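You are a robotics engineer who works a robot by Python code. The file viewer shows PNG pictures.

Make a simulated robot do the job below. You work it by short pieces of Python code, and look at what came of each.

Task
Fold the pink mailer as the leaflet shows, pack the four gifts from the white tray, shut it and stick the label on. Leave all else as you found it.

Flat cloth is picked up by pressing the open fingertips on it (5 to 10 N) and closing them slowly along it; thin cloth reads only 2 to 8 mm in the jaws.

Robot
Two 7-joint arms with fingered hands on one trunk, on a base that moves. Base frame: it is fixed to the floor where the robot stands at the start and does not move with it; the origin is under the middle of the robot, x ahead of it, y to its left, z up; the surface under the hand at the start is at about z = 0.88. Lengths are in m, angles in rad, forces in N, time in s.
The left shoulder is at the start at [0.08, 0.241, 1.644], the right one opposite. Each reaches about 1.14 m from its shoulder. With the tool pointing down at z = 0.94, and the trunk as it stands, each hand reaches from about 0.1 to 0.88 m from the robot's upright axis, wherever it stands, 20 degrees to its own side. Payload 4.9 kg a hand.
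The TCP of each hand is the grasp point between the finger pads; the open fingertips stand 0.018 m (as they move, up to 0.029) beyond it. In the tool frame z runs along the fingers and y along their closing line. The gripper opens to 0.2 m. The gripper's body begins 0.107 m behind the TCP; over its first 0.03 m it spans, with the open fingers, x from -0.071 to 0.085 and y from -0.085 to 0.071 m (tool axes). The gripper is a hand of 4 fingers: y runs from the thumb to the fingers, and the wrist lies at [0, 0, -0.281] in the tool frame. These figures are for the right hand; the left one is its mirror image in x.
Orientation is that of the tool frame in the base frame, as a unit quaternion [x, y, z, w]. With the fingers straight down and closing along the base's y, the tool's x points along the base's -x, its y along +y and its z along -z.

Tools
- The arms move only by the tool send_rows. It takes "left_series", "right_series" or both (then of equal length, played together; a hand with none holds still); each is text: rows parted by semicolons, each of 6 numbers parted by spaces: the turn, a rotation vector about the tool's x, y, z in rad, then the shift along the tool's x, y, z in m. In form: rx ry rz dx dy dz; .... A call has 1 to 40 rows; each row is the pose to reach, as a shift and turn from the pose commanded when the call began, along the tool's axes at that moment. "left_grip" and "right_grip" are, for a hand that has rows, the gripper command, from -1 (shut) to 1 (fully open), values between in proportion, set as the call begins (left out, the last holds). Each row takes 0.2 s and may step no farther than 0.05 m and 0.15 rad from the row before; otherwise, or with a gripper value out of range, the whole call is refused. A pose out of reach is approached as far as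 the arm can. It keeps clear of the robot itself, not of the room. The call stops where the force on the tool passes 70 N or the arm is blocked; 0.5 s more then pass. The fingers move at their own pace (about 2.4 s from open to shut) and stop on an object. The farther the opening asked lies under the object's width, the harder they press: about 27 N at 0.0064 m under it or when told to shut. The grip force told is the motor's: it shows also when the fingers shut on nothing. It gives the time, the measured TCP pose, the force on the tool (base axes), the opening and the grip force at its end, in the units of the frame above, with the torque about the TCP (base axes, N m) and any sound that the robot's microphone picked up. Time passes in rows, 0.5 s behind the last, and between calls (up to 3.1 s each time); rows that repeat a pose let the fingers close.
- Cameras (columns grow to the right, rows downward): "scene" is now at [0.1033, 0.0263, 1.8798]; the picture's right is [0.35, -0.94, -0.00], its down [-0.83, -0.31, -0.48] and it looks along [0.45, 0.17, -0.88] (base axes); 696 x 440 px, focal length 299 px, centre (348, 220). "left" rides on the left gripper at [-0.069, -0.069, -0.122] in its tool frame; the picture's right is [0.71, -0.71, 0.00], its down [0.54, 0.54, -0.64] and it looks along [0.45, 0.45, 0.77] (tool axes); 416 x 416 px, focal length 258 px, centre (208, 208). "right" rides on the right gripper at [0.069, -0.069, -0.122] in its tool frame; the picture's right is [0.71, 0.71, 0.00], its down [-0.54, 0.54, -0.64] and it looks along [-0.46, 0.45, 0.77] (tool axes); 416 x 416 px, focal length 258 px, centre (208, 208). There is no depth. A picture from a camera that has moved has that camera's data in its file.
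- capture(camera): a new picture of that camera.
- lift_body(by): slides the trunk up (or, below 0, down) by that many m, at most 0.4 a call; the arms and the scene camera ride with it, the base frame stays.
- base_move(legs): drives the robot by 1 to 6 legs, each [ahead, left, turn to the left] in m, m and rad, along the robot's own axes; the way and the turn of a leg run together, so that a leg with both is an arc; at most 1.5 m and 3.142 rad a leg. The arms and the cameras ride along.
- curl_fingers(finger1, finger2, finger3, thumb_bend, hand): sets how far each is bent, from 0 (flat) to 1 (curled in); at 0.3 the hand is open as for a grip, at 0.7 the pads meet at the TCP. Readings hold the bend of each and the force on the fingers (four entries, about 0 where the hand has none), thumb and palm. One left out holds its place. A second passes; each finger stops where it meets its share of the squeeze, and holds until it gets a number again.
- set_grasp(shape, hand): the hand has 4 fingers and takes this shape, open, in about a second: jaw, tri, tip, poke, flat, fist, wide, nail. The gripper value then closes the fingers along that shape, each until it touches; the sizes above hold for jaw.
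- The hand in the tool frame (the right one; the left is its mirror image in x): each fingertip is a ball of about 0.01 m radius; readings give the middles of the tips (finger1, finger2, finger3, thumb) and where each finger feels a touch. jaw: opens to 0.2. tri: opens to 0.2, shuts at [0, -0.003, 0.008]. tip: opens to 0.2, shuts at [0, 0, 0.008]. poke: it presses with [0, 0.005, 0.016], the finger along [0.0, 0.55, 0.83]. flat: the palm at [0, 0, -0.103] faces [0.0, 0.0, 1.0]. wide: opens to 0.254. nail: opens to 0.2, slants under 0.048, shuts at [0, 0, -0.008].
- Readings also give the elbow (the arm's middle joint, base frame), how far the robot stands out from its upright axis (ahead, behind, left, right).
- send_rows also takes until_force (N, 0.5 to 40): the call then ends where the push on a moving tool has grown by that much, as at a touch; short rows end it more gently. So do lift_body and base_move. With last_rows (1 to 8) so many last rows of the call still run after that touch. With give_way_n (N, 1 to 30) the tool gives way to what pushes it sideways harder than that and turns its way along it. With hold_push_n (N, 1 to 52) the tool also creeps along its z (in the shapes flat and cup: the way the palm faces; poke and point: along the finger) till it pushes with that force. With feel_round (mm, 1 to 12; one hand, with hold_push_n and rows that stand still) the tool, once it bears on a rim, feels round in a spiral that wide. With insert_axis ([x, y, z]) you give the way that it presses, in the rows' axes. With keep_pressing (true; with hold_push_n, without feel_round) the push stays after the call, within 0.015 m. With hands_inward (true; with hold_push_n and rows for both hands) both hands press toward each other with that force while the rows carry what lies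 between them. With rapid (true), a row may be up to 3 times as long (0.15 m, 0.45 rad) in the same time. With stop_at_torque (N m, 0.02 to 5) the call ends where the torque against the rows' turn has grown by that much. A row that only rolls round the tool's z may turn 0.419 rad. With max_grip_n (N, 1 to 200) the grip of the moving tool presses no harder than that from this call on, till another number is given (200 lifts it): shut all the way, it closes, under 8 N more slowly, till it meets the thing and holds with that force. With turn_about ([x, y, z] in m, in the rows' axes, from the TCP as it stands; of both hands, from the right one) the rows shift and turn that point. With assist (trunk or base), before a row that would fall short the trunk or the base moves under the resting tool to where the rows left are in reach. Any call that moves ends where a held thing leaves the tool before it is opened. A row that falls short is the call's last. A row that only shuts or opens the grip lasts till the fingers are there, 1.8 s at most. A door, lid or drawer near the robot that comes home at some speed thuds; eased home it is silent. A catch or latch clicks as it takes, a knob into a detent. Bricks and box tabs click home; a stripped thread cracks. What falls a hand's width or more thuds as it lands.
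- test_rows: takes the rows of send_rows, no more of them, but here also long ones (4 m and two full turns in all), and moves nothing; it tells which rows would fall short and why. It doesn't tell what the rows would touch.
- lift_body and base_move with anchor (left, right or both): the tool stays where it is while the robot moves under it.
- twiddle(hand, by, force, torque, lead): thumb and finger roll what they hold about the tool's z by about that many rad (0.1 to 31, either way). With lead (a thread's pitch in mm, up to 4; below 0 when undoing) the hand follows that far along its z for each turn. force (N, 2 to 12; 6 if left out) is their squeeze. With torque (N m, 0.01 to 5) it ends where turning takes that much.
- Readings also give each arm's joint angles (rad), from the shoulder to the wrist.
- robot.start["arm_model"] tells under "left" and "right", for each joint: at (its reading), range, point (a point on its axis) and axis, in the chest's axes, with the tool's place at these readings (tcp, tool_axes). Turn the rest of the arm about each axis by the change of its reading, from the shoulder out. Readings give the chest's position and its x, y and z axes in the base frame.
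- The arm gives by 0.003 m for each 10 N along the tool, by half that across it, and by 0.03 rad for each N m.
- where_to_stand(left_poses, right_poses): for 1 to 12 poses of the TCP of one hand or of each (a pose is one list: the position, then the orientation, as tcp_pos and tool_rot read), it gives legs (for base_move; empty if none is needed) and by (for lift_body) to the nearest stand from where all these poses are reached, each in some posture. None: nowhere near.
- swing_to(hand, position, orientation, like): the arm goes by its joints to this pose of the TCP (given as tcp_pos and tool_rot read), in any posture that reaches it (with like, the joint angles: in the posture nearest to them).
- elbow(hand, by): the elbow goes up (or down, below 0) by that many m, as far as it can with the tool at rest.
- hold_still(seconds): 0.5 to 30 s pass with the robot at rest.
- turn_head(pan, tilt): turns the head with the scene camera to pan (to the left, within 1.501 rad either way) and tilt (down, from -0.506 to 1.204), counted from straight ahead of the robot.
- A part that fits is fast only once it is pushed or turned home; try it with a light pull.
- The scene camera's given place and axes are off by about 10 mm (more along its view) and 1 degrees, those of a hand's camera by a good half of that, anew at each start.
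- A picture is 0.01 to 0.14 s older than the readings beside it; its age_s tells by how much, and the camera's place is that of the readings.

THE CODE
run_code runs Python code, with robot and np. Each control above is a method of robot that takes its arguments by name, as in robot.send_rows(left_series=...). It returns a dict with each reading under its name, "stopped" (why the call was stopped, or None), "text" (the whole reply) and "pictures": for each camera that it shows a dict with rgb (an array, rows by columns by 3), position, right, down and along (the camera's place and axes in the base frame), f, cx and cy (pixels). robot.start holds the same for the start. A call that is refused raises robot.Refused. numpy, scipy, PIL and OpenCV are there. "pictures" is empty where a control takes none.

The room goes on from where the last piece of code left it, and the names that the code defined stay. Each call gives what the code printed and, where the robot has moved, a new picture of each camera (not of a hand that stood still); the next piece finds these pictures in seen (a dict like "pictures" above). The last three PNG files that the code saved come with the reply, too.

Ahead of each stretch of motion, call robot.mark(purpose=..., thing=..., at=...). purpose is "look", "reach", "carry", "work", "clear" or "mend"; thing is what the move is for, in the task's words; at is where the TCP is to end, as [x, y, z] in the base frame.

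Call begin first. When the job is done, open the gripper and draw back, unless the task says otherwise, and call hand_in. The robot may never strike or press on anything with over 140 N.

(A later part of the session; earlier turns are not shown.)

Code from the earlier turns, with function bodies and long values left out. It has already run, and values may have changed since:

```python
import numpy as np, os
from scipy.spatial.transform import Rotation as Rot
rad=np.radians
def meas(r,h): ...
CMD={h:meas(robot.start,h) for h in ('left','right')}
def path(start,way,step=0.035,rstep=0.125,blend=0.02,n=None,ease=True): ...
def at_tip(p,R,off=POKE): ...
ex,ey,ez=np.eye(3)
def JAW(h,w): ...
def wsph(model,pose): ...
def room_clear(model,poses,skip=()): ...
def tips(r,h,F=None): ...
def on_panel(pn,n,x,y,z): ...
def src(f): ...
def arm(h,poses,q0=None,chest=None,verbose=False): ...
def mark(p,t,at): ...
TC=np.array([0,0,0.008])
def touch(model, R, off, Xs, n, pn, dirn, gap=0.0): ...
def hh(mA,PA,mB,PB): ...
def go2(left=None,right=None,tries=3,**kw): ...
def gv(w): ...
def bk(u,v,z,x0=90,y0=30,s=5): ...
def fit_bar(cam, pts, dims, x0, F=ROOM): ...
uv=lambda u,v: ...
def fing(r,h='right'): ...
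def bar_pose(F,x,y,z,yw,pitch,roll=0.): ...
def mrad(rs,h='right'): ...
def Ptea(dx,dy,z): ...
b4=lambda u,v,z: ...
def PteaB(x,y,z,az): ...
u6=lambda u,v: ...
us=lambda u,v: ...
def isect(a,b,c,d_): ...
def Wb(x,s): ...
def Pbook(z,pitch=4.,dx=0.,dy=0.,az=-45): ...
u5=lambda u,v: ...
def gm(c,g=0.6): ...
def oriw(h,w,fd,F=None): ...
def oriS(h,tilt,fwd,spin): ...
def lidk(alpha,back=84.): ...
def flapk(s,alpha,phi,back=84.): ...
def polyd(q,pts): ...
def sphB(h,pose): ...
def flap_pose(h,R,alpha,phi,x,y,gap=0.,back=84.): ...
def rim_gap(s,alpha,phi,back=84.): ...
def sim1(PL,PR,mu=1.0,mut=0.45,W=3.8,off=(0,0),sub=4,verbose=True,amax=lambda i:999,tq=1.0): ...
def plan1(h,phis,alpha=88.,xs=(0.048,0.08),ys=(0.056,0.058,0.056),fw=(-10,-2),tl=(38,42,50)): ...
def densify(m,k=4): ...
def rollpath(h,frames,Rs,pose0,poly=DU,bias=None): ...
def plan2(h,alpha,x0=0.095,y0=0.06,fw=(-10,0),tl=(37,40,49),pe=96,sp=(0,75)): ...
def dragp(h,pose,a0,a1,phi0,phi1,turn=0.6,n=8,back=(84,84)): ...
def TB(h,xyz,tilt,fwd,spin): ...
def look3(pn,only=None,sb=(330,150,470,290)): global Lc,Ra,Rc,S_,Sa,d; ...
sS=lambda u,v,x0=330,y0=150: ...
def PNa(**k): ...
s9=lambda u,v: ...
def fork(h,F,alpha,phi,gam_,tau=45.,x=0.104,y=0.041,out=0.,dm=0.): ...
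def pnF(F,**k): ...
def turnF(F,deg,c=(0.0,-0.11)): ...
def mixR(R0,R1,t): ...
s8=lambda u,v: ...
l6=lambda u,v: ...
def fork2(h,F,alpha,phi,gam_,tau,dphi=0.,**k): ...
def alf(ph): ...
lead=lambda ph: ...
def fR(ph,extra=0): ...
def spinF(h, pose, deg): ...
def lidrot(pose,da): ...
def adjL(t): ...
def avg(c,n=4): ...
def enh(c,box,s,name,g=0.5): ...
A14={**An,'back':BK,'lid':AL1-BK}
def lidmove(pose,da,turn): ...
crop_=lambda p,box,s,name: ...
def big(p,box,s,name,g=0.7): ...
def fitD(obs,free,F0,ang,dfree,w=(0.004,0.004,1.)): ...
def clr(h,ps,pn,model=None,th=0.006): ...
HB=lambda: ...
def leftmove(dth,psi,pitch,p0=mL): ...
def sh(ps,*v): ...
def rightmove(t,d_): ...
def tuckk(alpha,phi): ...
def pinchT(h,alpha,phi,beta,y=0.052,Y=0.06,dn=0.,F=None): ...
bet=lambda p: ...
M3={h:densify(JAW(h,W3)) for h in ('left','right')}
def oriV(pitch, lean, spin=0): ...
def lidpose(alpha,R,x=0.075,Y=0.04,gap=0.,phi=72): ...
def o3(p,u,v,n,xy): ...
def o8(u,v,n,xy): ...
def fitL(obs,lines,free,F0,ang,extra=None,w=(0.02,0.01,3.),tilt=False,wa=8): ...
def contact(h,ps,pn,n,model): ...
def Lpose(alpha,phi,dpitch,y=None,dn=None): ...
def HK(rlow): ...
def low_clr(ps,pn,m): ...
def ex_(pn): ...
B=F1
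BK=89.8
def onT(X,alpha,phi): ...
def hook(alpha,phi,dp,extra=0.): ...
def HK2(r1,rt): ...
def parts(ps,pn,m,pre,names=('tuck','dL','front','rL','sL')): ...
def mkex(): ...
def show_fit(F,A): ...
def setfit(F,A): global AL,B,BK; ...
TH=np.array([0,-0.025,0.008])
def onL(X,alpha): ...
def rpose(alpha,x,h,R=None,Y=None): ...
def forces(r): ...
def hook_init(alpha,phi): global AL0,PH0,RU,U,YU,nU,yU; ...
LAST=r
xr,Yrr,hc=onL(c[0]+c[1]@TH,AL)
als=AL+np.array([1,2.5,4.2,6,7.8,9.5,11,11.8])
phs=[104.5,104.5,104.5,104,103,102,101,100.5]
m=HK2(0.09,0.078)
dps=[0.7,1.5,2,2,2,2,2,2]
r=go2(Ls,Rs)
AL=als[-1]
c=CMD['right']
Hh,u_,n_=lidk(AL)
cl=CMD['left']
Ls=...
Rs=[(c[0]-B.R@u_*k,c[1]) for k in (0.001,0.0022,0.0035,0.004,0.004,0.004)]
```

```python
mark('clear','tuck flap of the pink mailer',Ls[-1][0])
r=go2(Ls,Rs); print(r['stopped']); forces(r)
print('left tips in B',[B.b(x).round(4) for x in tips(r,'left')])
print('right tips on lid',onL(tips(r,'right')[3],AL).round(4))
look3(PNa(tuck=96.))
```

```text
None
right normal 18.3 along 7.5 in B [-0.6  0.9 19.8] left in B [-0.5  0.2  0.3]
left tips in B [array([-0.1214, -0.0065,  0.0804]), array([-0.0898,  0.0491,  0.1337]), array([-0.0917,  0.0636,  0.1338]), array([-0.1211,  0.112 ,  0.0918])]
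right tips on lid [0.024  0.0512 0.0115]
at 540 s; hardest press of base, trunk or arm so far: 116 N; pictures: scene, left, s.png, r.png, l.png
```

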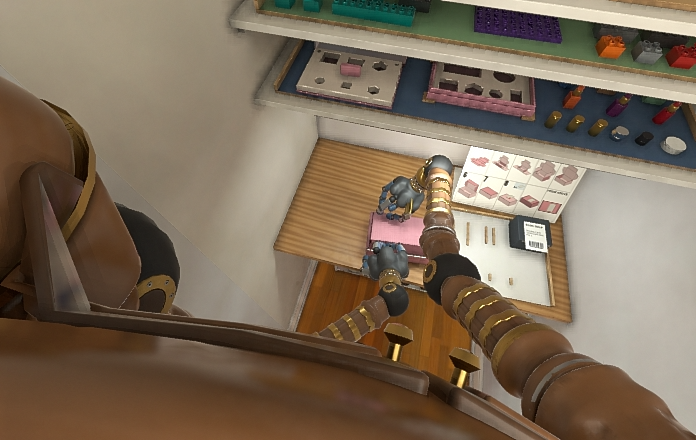

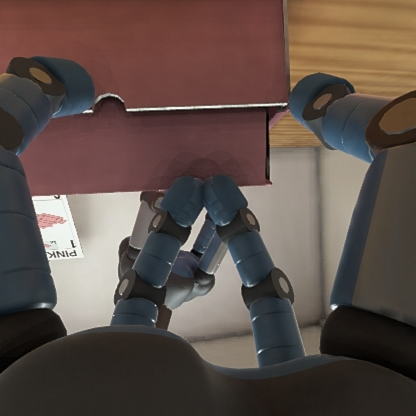

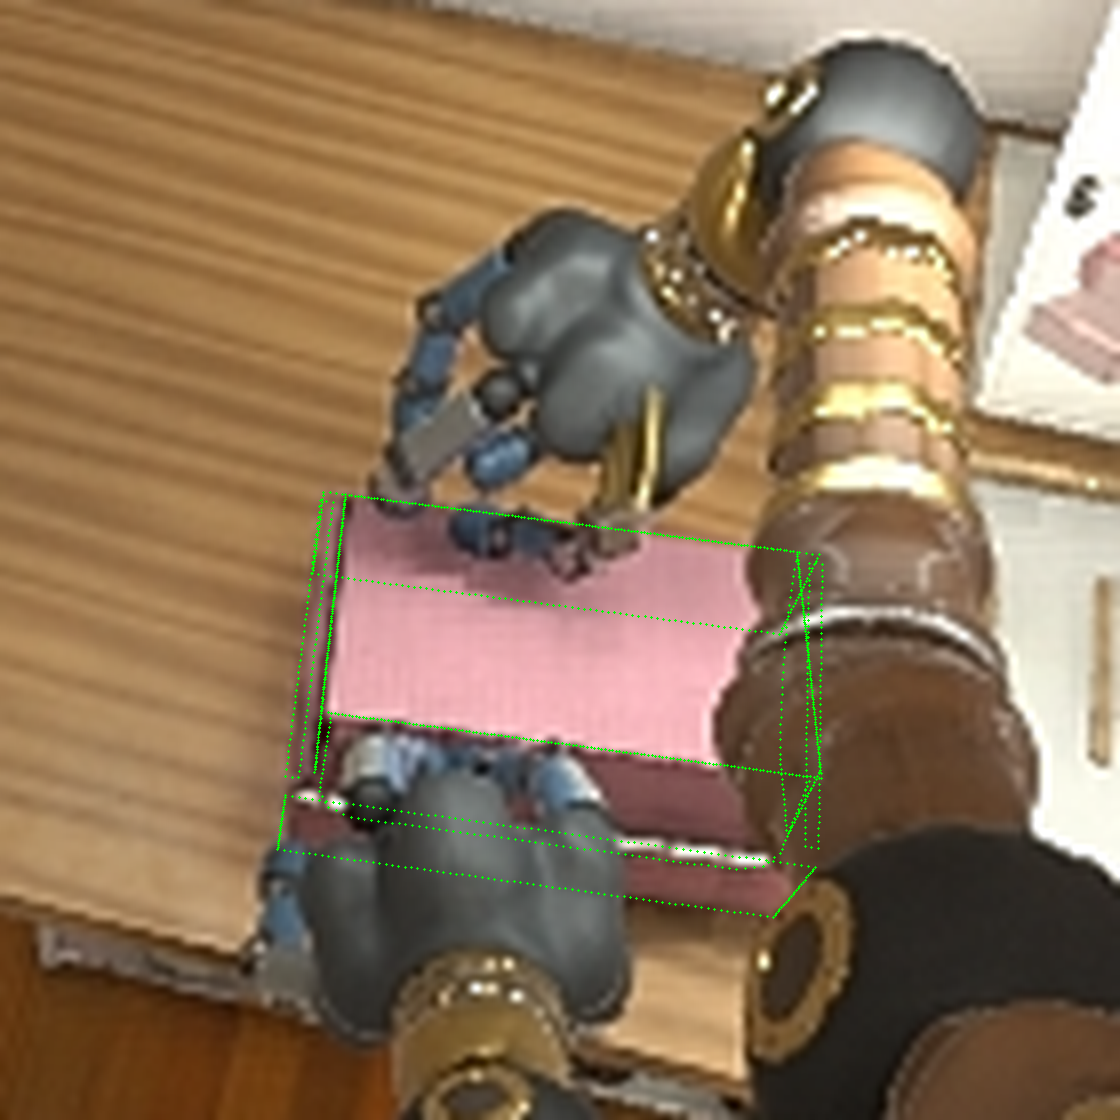

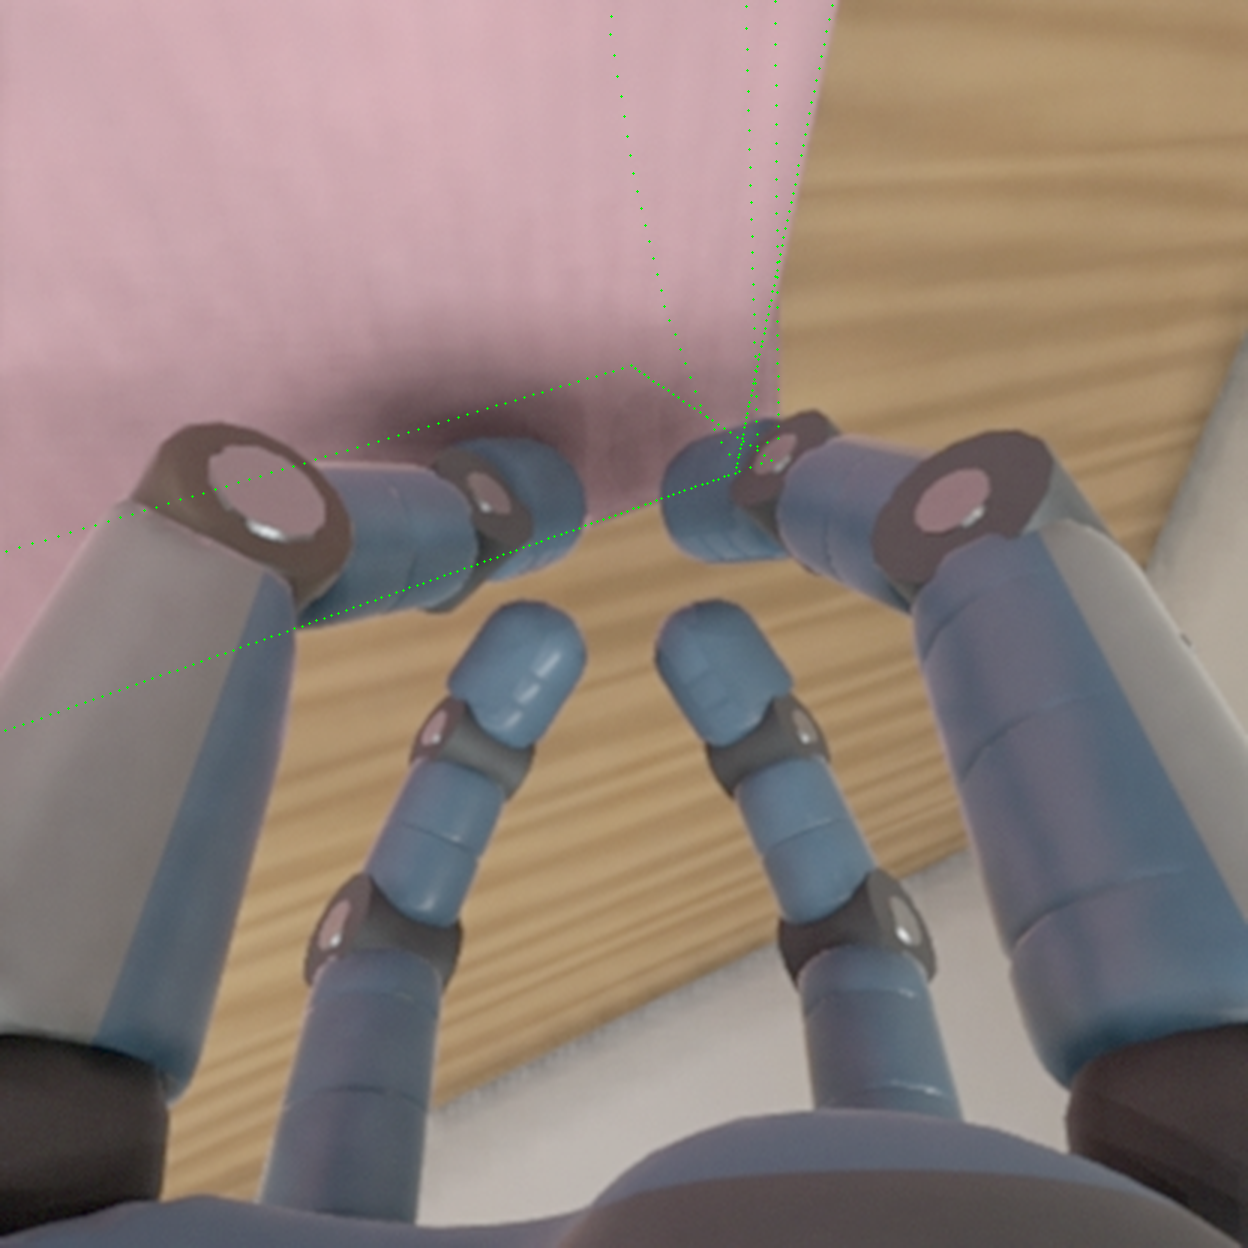

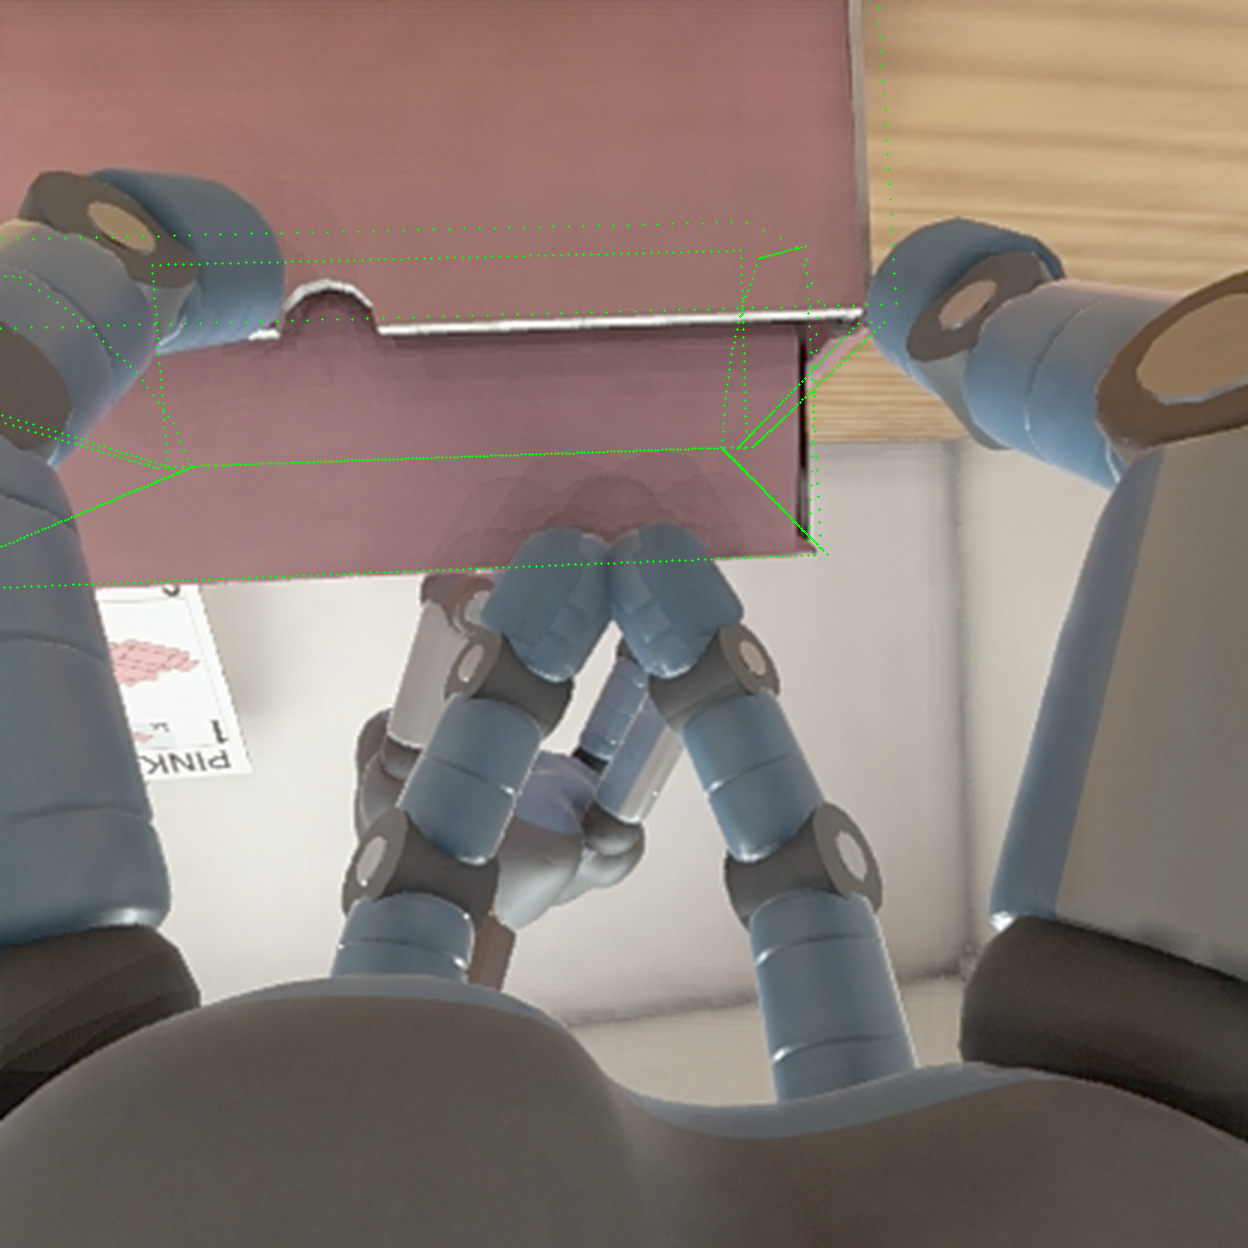

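```python
A14['tuck']=96.
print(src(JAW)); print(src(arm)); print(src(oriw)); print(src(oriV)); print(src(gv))
cl=CMD['left']; print((B.R.T@cl[1]).round(3), TC)
RP=Rot.from_rotvec(B.R[:,1]*rad(22)).as_matrix()@cl[1]
mL=JAW('left',0.012)
Hh,u_,n_=lidk(AL); pn=PNa()
def lpress(alpha,gap,x=0.118,Y=0.03,R=None):
    R=RP if R is None else R
    Hh,u,n=lidk(alpha); pn=PNa(lid=alpha-BK); X0=B.w(*(Hh+u*x+ey*Y-n*0.05))
    return at_tip(touch(mL,R,TC,X0,'lid',pn,B.R@n,gap),R,TC)
pre=lpress(AL,0.004); print(B.b(pre[0]).round(4),contact('left',pre,pn,'lid',mL))
w1=(B.w(-0.092,0.048,0.172),mixR(cl[1],RP,0.55)); w2=(pre[0]+B.R@np.array([-0.012,0.002,0.026]),RP)
Ls=path(cl,[w1,w2,pre],step=0.016,rstep=0.07,blend=0.02); print(len(Ls))
for k,ps in enumerate(Ls):
    t=0.2*(k+1); r1=max(0.016,0.09-0.04*max(0,t-0.1)); rt=max(0.016,0.078-0.04*max(0,t-0.1))
    print(k,B.b(ps[0]).round(3),round(r1,3),clr('left',ps,pn,HK2(r1,rt),0.012),clr('left',ps,pn,mL,0.012))
print(arm('left',Ls), hh(mL,Ls,M3['right'],[meas(LAST,'right')]))
```

```text
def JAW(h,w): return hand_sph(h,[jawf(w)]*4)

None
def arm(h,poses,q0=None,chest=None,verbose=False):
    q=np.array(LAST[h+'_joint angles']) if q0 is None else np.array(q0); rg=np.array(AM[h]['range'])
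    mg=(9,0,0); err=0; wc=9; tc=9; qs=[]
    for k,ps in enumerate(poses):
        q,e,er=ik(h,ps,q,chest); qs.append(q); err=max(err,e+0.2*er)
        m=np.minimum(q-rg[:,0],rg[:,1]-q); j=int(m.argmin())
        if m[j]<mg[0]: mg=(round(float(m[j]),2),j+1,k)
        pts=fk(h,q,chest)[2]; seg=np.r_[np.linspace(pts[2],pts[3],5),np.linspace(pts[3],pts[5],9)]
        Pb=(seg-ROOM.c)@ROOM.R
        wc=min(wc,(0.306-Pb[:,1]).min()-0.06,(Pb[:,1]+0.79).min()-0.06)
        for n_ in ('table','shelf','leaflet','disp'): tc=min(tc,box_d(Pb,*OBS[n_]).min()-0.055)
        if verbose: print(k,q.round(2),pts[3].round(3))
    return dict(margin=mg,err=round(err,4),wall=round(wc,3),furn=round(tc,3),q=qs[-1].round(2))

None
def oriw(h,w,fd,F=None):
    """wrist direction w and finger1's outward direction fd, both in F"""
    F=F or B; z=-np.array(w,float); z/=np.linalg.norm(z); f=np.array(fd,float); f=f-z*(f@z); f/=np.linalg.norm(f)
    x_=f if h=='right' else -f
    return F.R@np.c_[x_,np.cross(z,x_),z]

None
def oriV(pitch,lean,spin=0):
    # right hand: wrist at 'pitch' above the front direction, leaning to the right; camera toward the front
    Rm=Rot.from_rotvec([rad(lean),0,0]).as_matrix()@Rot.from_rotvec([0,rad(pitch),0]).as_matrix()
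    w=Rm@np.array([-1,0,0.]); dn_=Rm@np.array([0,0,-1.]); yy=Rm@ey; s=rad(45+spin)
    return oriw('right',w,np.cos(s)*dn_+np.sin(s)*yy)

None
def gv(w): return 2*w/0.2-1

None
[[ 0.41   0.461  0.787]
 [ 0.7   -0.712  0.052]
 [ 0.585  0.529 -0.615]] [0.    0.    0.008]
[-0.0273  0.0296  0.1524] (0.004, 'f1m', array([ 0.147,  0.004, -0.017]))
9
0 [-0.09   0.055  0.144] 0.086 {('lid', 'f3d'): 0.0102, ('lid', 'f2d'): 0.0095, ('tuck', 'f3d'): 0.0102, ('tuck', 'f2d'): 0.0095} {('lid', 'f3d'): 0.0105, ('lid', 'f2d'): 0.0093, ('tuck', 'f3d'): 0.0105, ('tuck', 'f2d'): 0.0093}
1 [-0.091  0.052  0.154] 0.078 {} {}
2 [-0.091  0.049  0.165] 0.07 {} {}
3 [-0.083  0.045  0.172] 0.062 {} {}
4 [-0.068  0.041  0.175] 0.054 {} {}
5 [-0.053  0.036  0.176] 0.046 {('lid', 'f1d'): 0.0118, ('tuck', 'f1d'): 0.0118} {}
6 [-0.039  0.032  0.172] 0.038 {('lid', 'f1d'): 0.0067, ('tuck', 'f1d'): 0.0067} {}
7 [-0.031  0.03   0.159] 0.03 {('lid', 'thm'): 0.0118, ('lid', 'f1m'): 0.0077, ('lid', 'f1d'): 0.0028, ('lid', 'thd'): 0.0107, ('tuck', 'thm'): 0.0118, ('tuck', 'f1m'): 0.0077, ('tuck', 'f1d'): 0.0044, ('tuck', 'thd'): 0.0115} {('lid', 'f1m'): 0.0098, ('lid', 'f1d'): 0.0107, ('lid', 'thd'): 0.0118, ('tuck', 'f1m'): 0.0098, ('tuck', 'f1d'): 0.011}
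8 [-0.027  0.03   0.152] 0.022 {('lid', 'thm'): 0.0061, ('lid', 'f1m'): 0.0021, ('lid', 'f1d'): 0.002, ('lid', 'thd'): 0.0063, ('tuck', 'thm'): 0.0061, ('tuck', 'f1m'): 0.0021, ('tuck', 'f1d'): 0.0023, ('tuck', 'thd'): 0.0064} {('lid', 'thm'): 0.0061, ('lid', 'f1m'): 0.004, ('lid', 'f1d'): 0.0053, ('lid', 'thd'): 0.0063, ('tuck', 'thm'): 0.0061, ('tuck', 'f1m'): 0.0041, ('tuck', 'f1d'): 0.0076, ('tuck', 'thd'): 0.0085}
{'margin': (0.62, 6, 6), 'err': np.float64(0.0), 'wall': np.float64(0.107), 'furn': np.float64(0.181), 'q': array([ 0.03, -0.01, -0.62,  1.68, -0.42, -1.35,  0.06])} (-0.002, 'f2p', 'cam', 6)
at 540 s; hardest press of base, trunk or arm so far: 116 N; pictures: none, as the robot has not moved
```

```python
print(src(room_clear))
m=HK2(0.09,0.078); U=np.array(LAST['left_fingertips'])[1:3].mean(0); print(U)
def lp2(alpha,h,x,Y,dp):
    Hh,u,n=lidk(alpha); return at_tip(B.w(*(Hh+u*x+ey*Y-n*h)),Rot.from_rotvec(B.R[:,1]*rad(dp)).as_matrix()@cl[1],U)
for dp,x in ((8,0.135),(12,0.135),(15,0.132),(18,0.13)):
    print('dp',dp,'x',x)
    for a in (AL,170,181):
        ps=lp2(a,0.011,x,0.05,dp); pn=PNa(lid=a-BK,tuck=96-(a-AL)*0.45)
        print('  ',round(a),parts(ps,pn,m,'f1',('tuck','front','lid')),parts(ps,pn,m,'th',('tuck','front','lid','sL')),parts(ps,pn,m,'f2',('lid',)),hh(m,[ps],M3['right'],[meas(LAST,'right')]),room_clear(m,[ps]) if 0 else '',arm('left',[ps])['margin'], round(float((wsph(m,ps)[:,2]-wsph(m,ps)[:,3]).min()-0.88),3))
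```

```text
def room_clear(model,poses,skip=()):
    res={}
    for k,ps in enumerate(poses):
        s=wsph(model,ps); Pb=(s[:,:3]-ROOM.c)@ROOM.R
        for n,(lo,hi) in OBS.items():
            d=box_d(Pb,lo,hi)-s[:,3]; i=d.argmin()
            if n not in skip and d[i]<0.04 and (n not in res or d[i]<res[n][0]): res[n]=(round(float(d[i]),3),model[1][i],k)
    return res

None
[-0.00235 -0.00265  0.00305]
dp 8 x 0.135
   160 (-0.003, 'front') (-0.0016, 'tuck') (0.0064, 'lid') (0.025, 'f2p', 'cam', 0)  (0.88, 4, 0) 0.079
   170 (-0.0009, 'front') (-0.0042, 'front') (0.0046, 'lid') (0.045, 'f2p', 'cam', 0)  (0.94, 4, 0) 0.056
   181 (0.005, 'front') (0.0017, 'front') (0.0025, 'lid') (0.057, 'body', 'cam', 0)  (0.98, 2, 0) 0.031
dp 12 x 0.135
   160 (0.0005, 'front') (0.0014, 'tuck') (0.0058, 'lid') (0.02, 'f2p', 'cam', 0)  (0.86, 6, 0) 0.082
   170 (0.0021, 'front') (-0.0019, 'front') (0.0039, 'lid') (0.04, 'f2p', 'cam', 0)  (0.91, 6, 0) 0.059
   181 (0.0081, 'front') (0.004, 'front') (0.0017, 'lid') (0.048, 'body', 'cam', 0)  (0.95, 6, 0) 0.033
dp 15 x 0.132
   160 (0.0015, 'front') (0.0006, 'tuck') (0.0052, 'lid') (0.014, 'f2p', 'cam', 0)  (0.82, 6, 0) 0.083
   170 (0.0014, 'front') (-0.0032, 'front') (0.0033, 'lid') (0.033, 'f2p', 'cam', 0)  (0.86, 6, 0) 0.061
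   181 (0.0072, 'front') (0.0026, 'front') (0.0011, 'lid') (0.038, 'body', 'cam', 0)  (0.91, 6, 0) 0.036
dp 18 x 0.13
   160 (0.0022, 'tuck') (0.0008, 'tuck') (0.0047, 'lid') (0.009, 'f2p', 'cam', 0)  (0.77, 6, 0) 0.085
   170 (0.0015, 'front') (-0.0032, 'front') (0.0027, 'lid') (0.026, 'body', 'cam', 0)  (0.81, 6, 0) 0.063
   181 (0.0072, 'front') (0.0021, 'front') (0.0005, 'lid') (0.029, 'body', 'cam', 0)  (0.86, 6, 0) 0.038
at 540 s; hardest press of base, trunk or arm so far: 116 N; pictures: none, as the robot has not moved
```

```python
mL=densify(JAW('left',0.012))
def oriL(dp,lean,yaw=0):
    return Rot.from_rotvec(ez*rad(yaw)).as_matrix()@Rot.from_rotvec(B.R[:,0]*rad(-lean)).as_matrix()@Rot.from_rotvec(B.R[:,1]*rad(dp)).as_matrix()@cl[1]
mr=meas(LAST,'right')
for dp,lean,x,Y in ((22,0,0.138,0.07),(22,10,0.136,0.065),(28,10,0.135,0.07),(28,18,0.135,0.06),(34,15,0.132,0.07),(34,22,0.132,0.06),(40,22,0.13,0.07)):
    R=oriL(dp,lean); out=[]
    ps=lpress(AL,0.,x,Y,R); p2=lpress(181,0,x,Y,R)
    print(dp,lean,x,Y,contact('left',ps,PNa(),'lid',mL),contact('left',p2,PNa(lid=181-BK),'lid',mL),hh(mL,[sh(ps,0,0,0.02),ps,p2],M3['right'],[mr]),{k:v for k,v in arm('left',[ps,p2]).items() if k in('margin','wall')},clr('left',p2,PNa(lid=181-BK,tuck=86),mL,0.004))
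```

```text
22 0 0.138 0.07 (0.0, 'f1d', array([ 0.149,  0.056, -0.012])) (0.0001, 'f1d', array([ 0.148,  0.059, -0.012])) (-0.0, 'f2p', 'cam', 0) {'margin': (0.69, 6, 0), 'wall': np.float64(0.11)} {('front', 'f1d'): -0.0001, ('front', 'thd'): 0.0012, ('lid', 'f1d'): 0.0001, ('lid', 'thd'): 0.0012, ('tuck', 'f1d'): 0.0001, ('tuck', 'thd'): 0.0012}
22 10 0.136 0.065 (0.0, 'thd', array([ 0.15 ,  0.08 , -0.012])) (0.0001, 'thd', array([ 0.146,  0.075, -0.012])) (0.002, 'f2m', 'cam', 0) {'margin': (0.73, 4, 0), 'wall': np.float64(0.11)} {('front', 'thd'): 0.0, ('lid', 'f1d'): 0.0029, ('lid', 'thd'): 0.0001, ('tuck', 'f1d'): 0.0032, ('tuck', 'thd'): 0.0004}
28 10 0.135 0.07 (0.0, 'thd', array([ 0.143,  0.081, -0.012])) (0.0001, 'thd', array([ 0.146,  0.081, -0.012])) (0.002, 'f2p', 'cam', 0) {'margin': (0.72, 6, 0), 'wall': np.float64(0.111)} {('front', 'thd'): 0.0012, ('lid', 'f1d'): 0.0028, ('lid', 'thd'): 0.0001, ('tuck', 'f1d'): 0.0033, ('tuck', 'thd'): 0.0005}
28 18 0.135 0.06 (0.0, 'thd', array([ 0.149,  0.075, -0.012])) (0.0, 'thd', array([ 0.146,  0.07 , -0.012])) (0.001, 'f2m', 'cam', 0) {'margin': (0.72, 4, 0), 'wall': np.float64(0.111)} {('front', 'thm'): 0.0037, ('front', 'thd'): 0.0003, ('lid', 'thd'): 0.0, ('tuck', 'thd'): 0.0005}
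34 15 0.132 0.07 (0.0, 'thd', array([ 0.14 ,  0.08 , -0.012])) (0.0001, 'thd', array([ 0.143,  0.08 , -0.012])) (0.005, 'f2p', 'cam', 0) {'margin': (0.66, 6, 0), 'wall': np.float64(0.112)} {('front', 'thd'): 0.0029, ('lid', 'thd'): 0.0001, ('tuck', 'thd'): 0.0015}
34 22 0.132 0.06 (0.0, 'thd', array([ 0.14 ,  0.069, -0.012])) (0.0001, 'thd', array([ 0.143,  0.069, -0.012])) (0.003, 'f2m', 'cam', 0) {'margin': (0.74, 6, 0), 'wall': np.float64(0.112)} {('front', 'thm'): 0.0032, ('front', 'thd'): 0.0018, ('lid', 'thd'): 0.0001, ('tuck', 'thd'): 0.0015}
40 22 0.13 0.07 (0.0, 'thd', array([ 0.138,  0.08 , -0.012])) (0.0001, 'thd', array([ 0.141,  0.08 , -0.012])) (0.012, 'f2m', 'cam', 0) {'margin': (0.62, 6, 0), 'wall': np.float64(0.112)} {('front', 'thd'): 0.0039, ('lid', 'thd'): 0.0001, ('tuck', 'thd'): 0.0023}
at 540 s; hardest press of base, trunk or arm so far: 116 N; pictures: none, as the robot has not moved
```

```python
dp,x,Y=11,0.136,0.078
for a in (AL,165,170,175,181):
    ps=lp2(a,0.011,x,Y,dp); pn=PNa(lid=a-BK,tuck=96-(a-AL)*0.45)
    print('  ',round(a),parts(ps,pn,m,'f1',('tuck','front','lid')),parts(ps,pn,m,'th',('tuck','front','lid','sL')),hh(m,[ps],M3['right'],[mr]),arm('left',[ps])['margin'],room_clear(m,[ps]))
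pre=lp2(AL,0.015,x,Y,dp)
w1=at_tip(B.w(-0.088,0.066,0.156),mixR(cl[1],pre[1],0.7),U); w2=at_tip(B.w(-0.055,0.077,0.156),pre[1],U)
Ls=path(cl,[w1,w2,pre],step=0.018,rstep=0.07,blend=0.012); print(len(Ls)); pn=PNa()
for k,ps in enumerate(Ls):
    X=ps[0]+ps[1]@U; print(k,B.b(X).round(3),onL(X,AL).round(3),parts(ps,pn,m,'f1',('tuck','front','lid')),parts(ps,pn,m,'th',('tuck','front','lid','sL')))
print(arm('left',Ls), hh(m,Ls,M3['right'],[mr]))
```

```text
160 (0.0003, 'front') (0.015, 'sL') (0.028, 'f2p', 'cam', 0) (0.82, 4, 0) {}
   165 (-0.0019, 'front') (0.0078, 'front') (0.038, 'f2p', 'cam', 0) (0.85, 4, 0) {}
   170 (0.0024, 'front') (0.0069, 'front') (0.046, 'f2p', 'cam', 0) (0.88, 4, 0) {}
   175 (0.0057, 'front') (0.0089, 'front') (0.053, 'f2p', 'cam', 0) (0.9, 4, 0) {}
   181 (0.0083, 'front') (0.0107, 'front') (0.06, 'body', 'cam', 0) (0.94, 2, 0) {'table': (0.033, 'f1d', 0)}
6
0 [-0.089  0.059  0.139] [ 0.177  0.059 -0.003] (0.0294, 'front') (0.0314, 'front')
1 [-0.088  0.063  0.15 ] [0.18  0.063 0.007] (0.0356, 'front') (0.0395, 'front')
2 [-0.078  0.069  0.156] [0.173 0.069 0.017] (0.0335, 'front') (0.0397, 'front')
3 [-0.063  0.074  0.156] [0.158 0.074 0.022] (0.022, 'tuck') (0.0314, 'tuck')
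4 [-0.049  0.078  0.148] [0.143 0.078 0.02 ] (0.0076, 'tuck') (0.0239, 'tuck')
5 [-0.044  0.078  0.141] [0.136 0.078 0.015] (0.0013, 'tuck') (0.0178, 'sL')
{'margin': (0.76, 4, 2), 'err': np.float64(0.0), 'wall': np.float64(0.107), 'furn': np.float64(0.256), 'q': array([ 0.03, -0.21, -0.53,  1.75, -0.66, -1.09,  0.08])} (0.026, 'f2p', 'cam', 5)
at 540 s; hardest press of base, trunk or arm so far: 116 N; pictures: none, as the robot has not moved
```

```python
dp,x,Y=15,0.137,0.078
for a in (AL,163,165,168,175):
    ps=lp2(a,0.011,x,Y,dp); pn=PNa(lid=a-BK,tuck=96-(a-AL)*0.45)
    print('  ',round(a),parts(ps,pn,m,'f1',('tuck','front','lid')),parts(ps,pn,m,'th',('tuck','front','lid','sL')))
pre=lp2(AL,0.015,x,Y,dp)
w1=at_tip(B.w(-0.088,0.066,0.156),mixR(cl[1],pre[1],0.65),U); w2=at_tip(B.w(-0.055,0.077,0.156),pre[1],U)
Ls=path(cl,[w1,w2,pre],step=0.018,rstep=0.07,blend=0.012)
g=hh(m,Ls,M3['right'],[mr]); a_=arm('left',Ls); print(g,a_); assert g[0]>0.012 and a_['margin'][0]>0.2
mark('reach','lid of the pink mailer',Ls[-1][0])
r=go2(Ls); print(r['stopped']); forces(r)
print('left tips on lid',[onL(x_,AL).round(4) for x_ in tips(r,'left')])
look3(PNa())
```

```text
160 (0.0051, 'front') (0.0181, 'front')
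   163 (0.0021, 'front') (0.0129, 'front')
   165 (0.0023, 'front') (0.0107, 'front')
   168 (0.0046, 'front') (0.0089, 'front')
   175 (0.0096, 'front') (0.0111, 'front')
(0.022, 'f2p', 'cam', 6) {'margin': (0.75, 4, 3), 'err': np.float64(0.0), 'wall': np.float64(0.107), 'furn': np.float64(0.237), 'q': array([ 0.04, -0.18, -0.53,  1.76, -0.58, -1.16,  0.02])}
None
right normal 17.0 along 5.7 in B [ 0.6  1.3 17.9] left in B [-0.6 -0.4  0.2]
left tips on lid [array([ 0.1634,  0.0161, -0.04  ]), array([0.1367, 0.0716, 0.016 ]), array([0.1385, 0.0861, 0.0159]), array([ 0.1632,  0.1346, -0.0289])]
at 542 s; hardest press of base, trunk or arm so far: 116 N; pictures: scene, left, s.png, r.png, l.png
```

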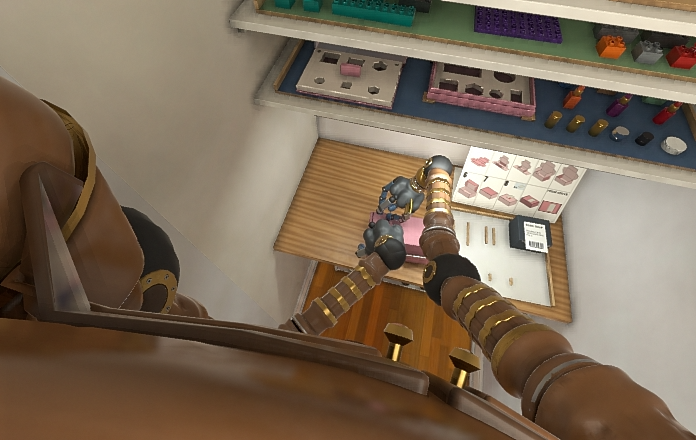

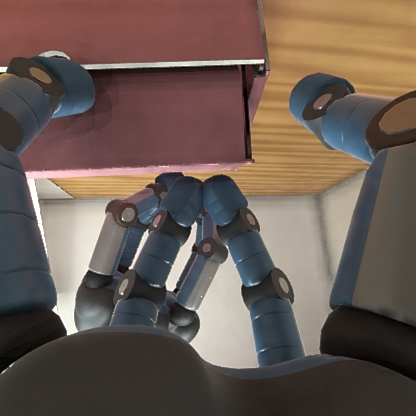

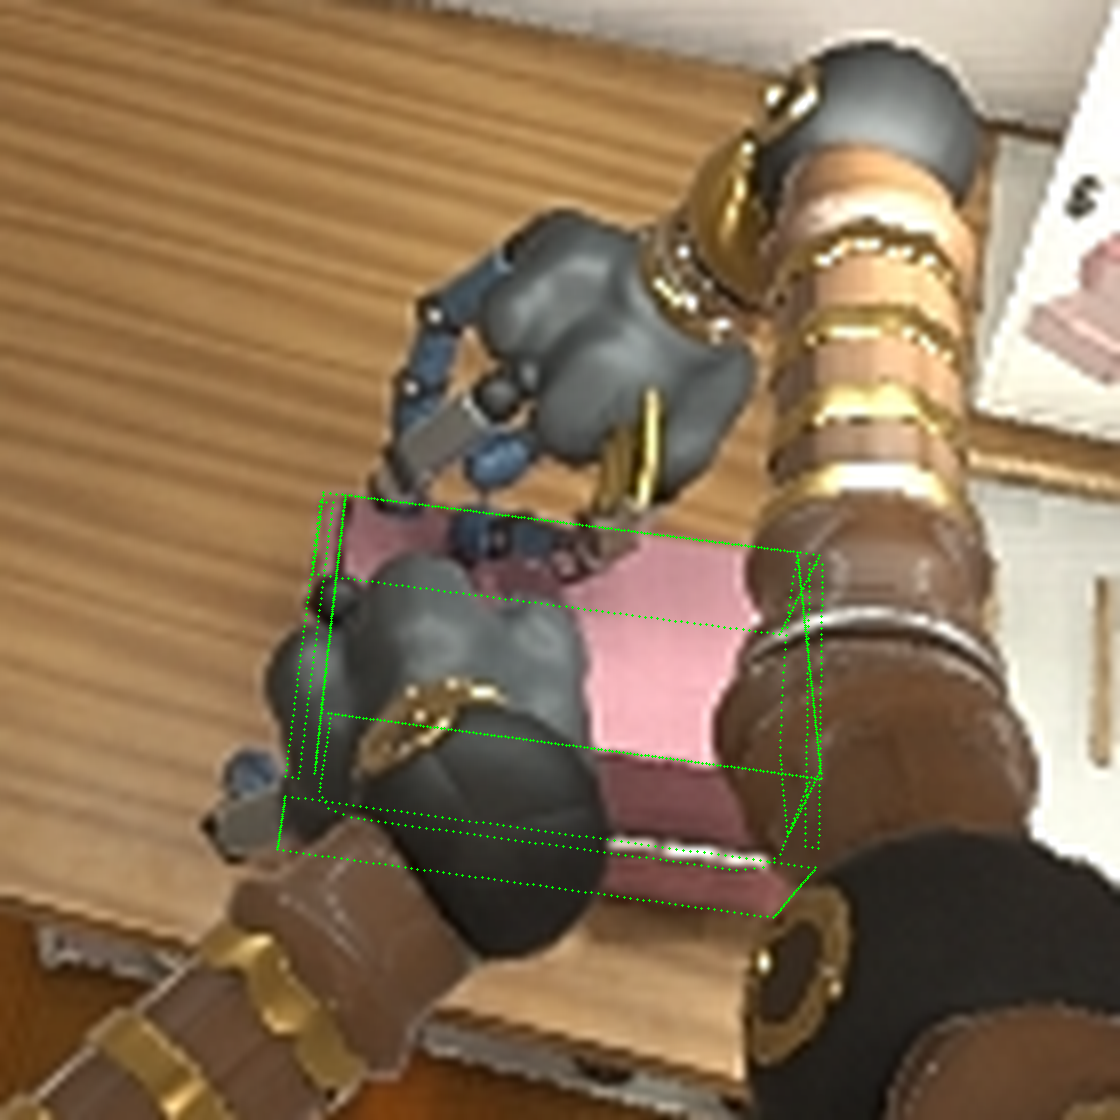

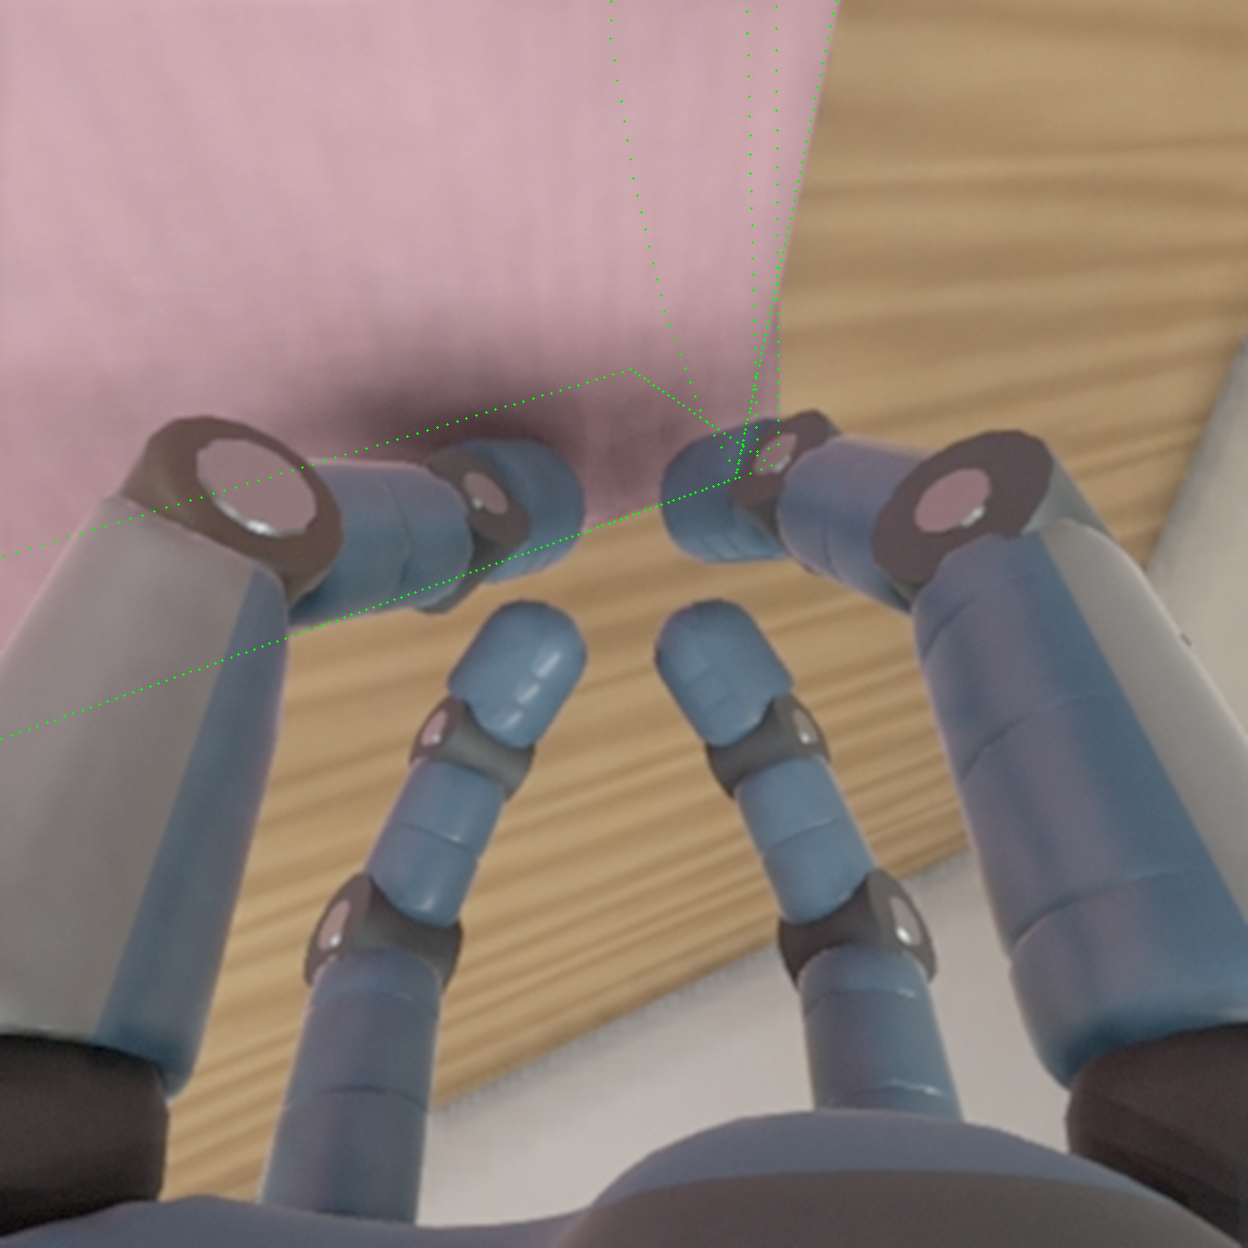

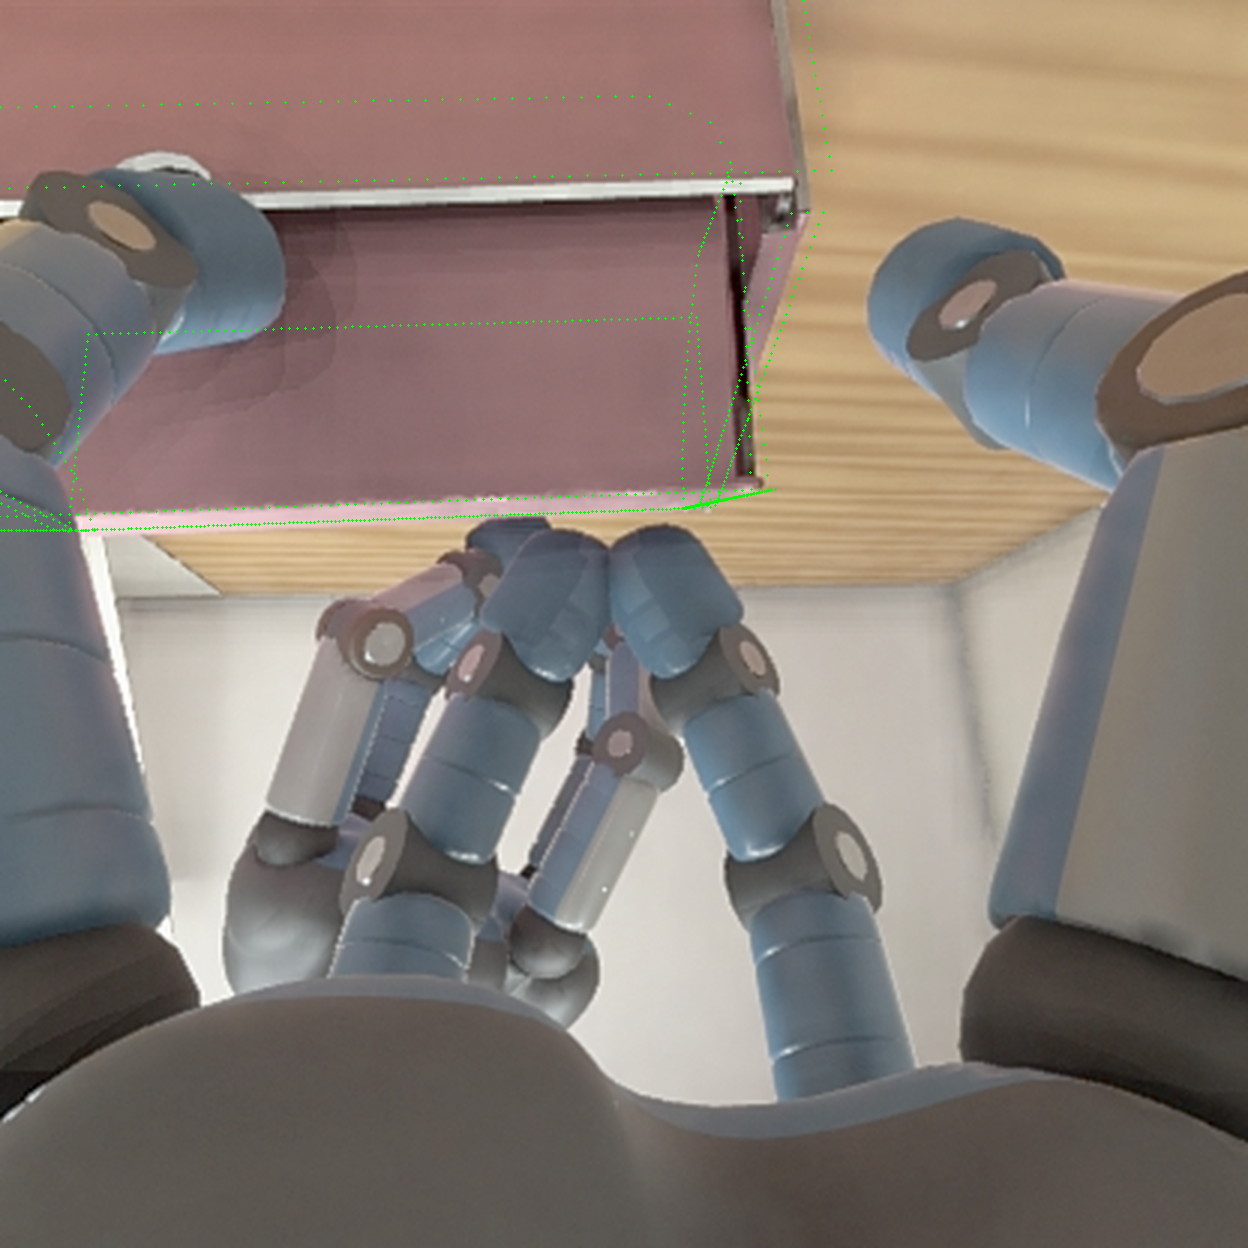

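```python
als=np.linspace(AL,181.5,12)
Ls=[lp2(a,0.009 if k==0 else 0.007,0.136-0.003*k/11,Y,dp) for k,a in enumerate(als)]
Ls+=[Ls[-1]]*2
a_=arm('left',Ls); assert a_['margin'][0]>0.2
mark('work','lid of the pink mailer',Ls[-1][0])
r=go2(Ls,until_force=13); print(r['stopped']); print(r['left_force'],r['right_force'],r.get('left_mean force'))
T=tips(r,'left'); print('left tips in B',[B.b(x_).round(4) for x_ in T])
q=B.b(T[1:3].mean(0))-lidk(180)[0]; e=np.degrees(np.arctan2(q[2],-q[0])-np.arcsin(0.011/np.hypot(q[0],q[2]))); print('e',e)
AL=180-e; A14.update(lid=AL-BK,tuck=87+0.45*e)
look3(PNa())
```

```text
None
[-1.5, -0.8, 11.0] [2.3, 1.0, 7.2] [-1.59, 0.03, 10.99]
left tips in B [array([-0.0992,  0.0159,  0.0448]), array([-0.0547,  0.073 ,  0.0891]), array([-0.0543,  0.0864,  0.0871]), array([-0.0952,  0.1345,  0.0547])]
e -1.0149720341519195
Traceback (most recent call last):
  File "code466", line 10, in <module>
    look3(PNa())
          ~~~^^
  File "code376", line 4, in PNa
    def PNa(**k): return panels(B,{**A14,**k})
                         ~~~~~~^^^^^^^^^^^^^^^
  File "code23", line 20, in panels
    M0=T(fr.R,fr.c)@T(t=(d['a'],0,0))@T(Ry(A['base']))@T(t=(-d['a'],0,0))
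       ~^^^^^^^^^^^
TypeError: 'numpy.ndarray' object is not callable
at 545 s; hardest press of base, trunk or arm so far: 116 N; pictures: scene, right, left
```

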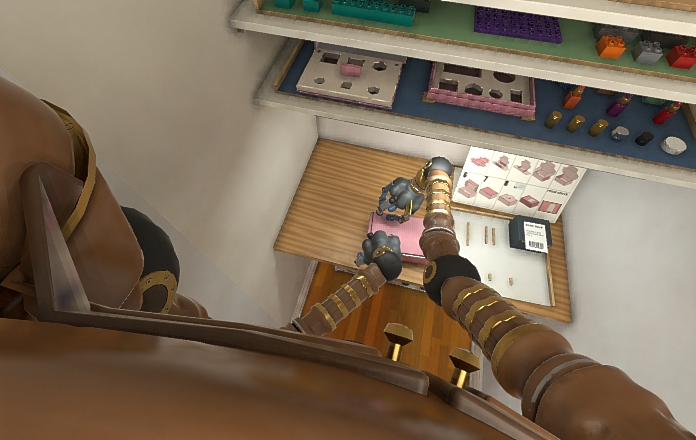

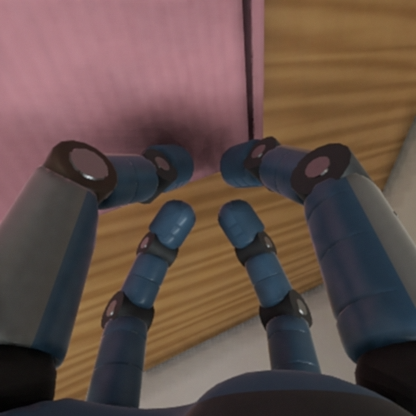

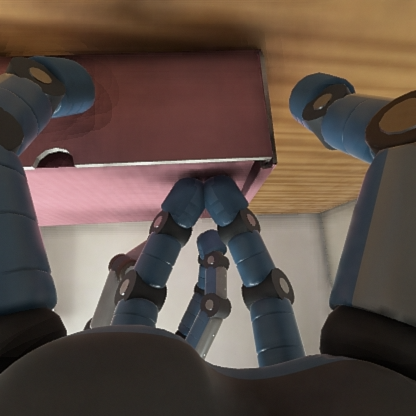

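```python
def T(R=None,t=(0,0,0)):
    M=np.eye(4)
    if R is not None: M[:3,:3]=R
    M[:3,3]=t; return M
print(r['text'])
look3(PNa())
```

```text
time: 545.3
left_tcp_pos: [0.5497, 0.0729, 0.9737]
left_tool_rot: [0.828, 0.462, 0.311, 0.064]
left_force: [-1.5, -0.8, 11.0]
left_mean force: [-1.59, 0.03, 10.99]
left_moment: [-0.02, 0.02, -0.01]
left_grip_width: 0.1049
left_grip_force: 0.1
left_shape: fingers
left_bend: [0.38, 0.73, 0.73, 0.43]
left_finger forces: [0.1, 0.0, 0.1, 0.0, 0.1, 0.0]
left_fingertips: [[-0.0901, -0.0004, 0.008], [-0.0055, 0.0025, 0.0022], [0.0032, -0.0076, 0.0047], [-0.0002, -0.0784, 0.0085]]
left_joint angles: [0.033, -0.194, -0.527, 1.641, -0.623, -1.051, 0.11]
left_elbow: [0.0277, 0.2181, 1.2759]
right_tcp_pos: [0.6829, 0.0861, 0.9868]
right_tool_rot: [0.325, 0.919, 0.181, -0.13]
right_force: [2.3, 1.0, 7.2]
right_mean force: [2.57, 1.61, 7.68]
right_moment: [-0.07, 0.12, 0.02]
right_grip_width: 0.0296
right_grip_force: 0.0
right_shape: jaw
right_bend: [0.64, 0.64, 0.64, 0.64]
right_finger forces: [0.0, 0.0, 0.0, 0.0, 7.8, 0.0]
right_fingertips: [[0.0245, -0.0005, 0.0088], [0.0008, 0.0247, 0.0084], [-0.0253, -0.0014, 0.008], [0.0001, -0.0248, 0.0081]]
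right_touch: [-, -, -, [-0.0063, -0.0261, 0.0194]]
right_joint angles: [-0.572, 0.604, 0.578, 0.796, 0.129, -1.407, -0.824]
right_elbow: [0.3304, -0.1054, 1.3747]
left joints allow a turn about the tool's z of: [3.142, -2.094]
trunk travel left (down, up): [-0.742, 0.098]
robot x, y, heading: [0.0013, 0.0, -0.001]
stands out: [0.769, 0.3, 0.322, 0.348]
chest position: [0.0041, 0.0008, 1.7246]
chest axes: [[1.0, 0.0, -0.0019], [0.0, 1.0, -0.0003], [0.0019, 0.0003, 1.0]]
head pan, tilt: [0.354, 1.073]
hardest press of base, trunk or arm so far: 116 N
stops so far: 2, the hardest at 78 N
at 545 s; hardest press of base, trunk or arm so far: 116 N; pictures: s.png, r.png, l.png
```

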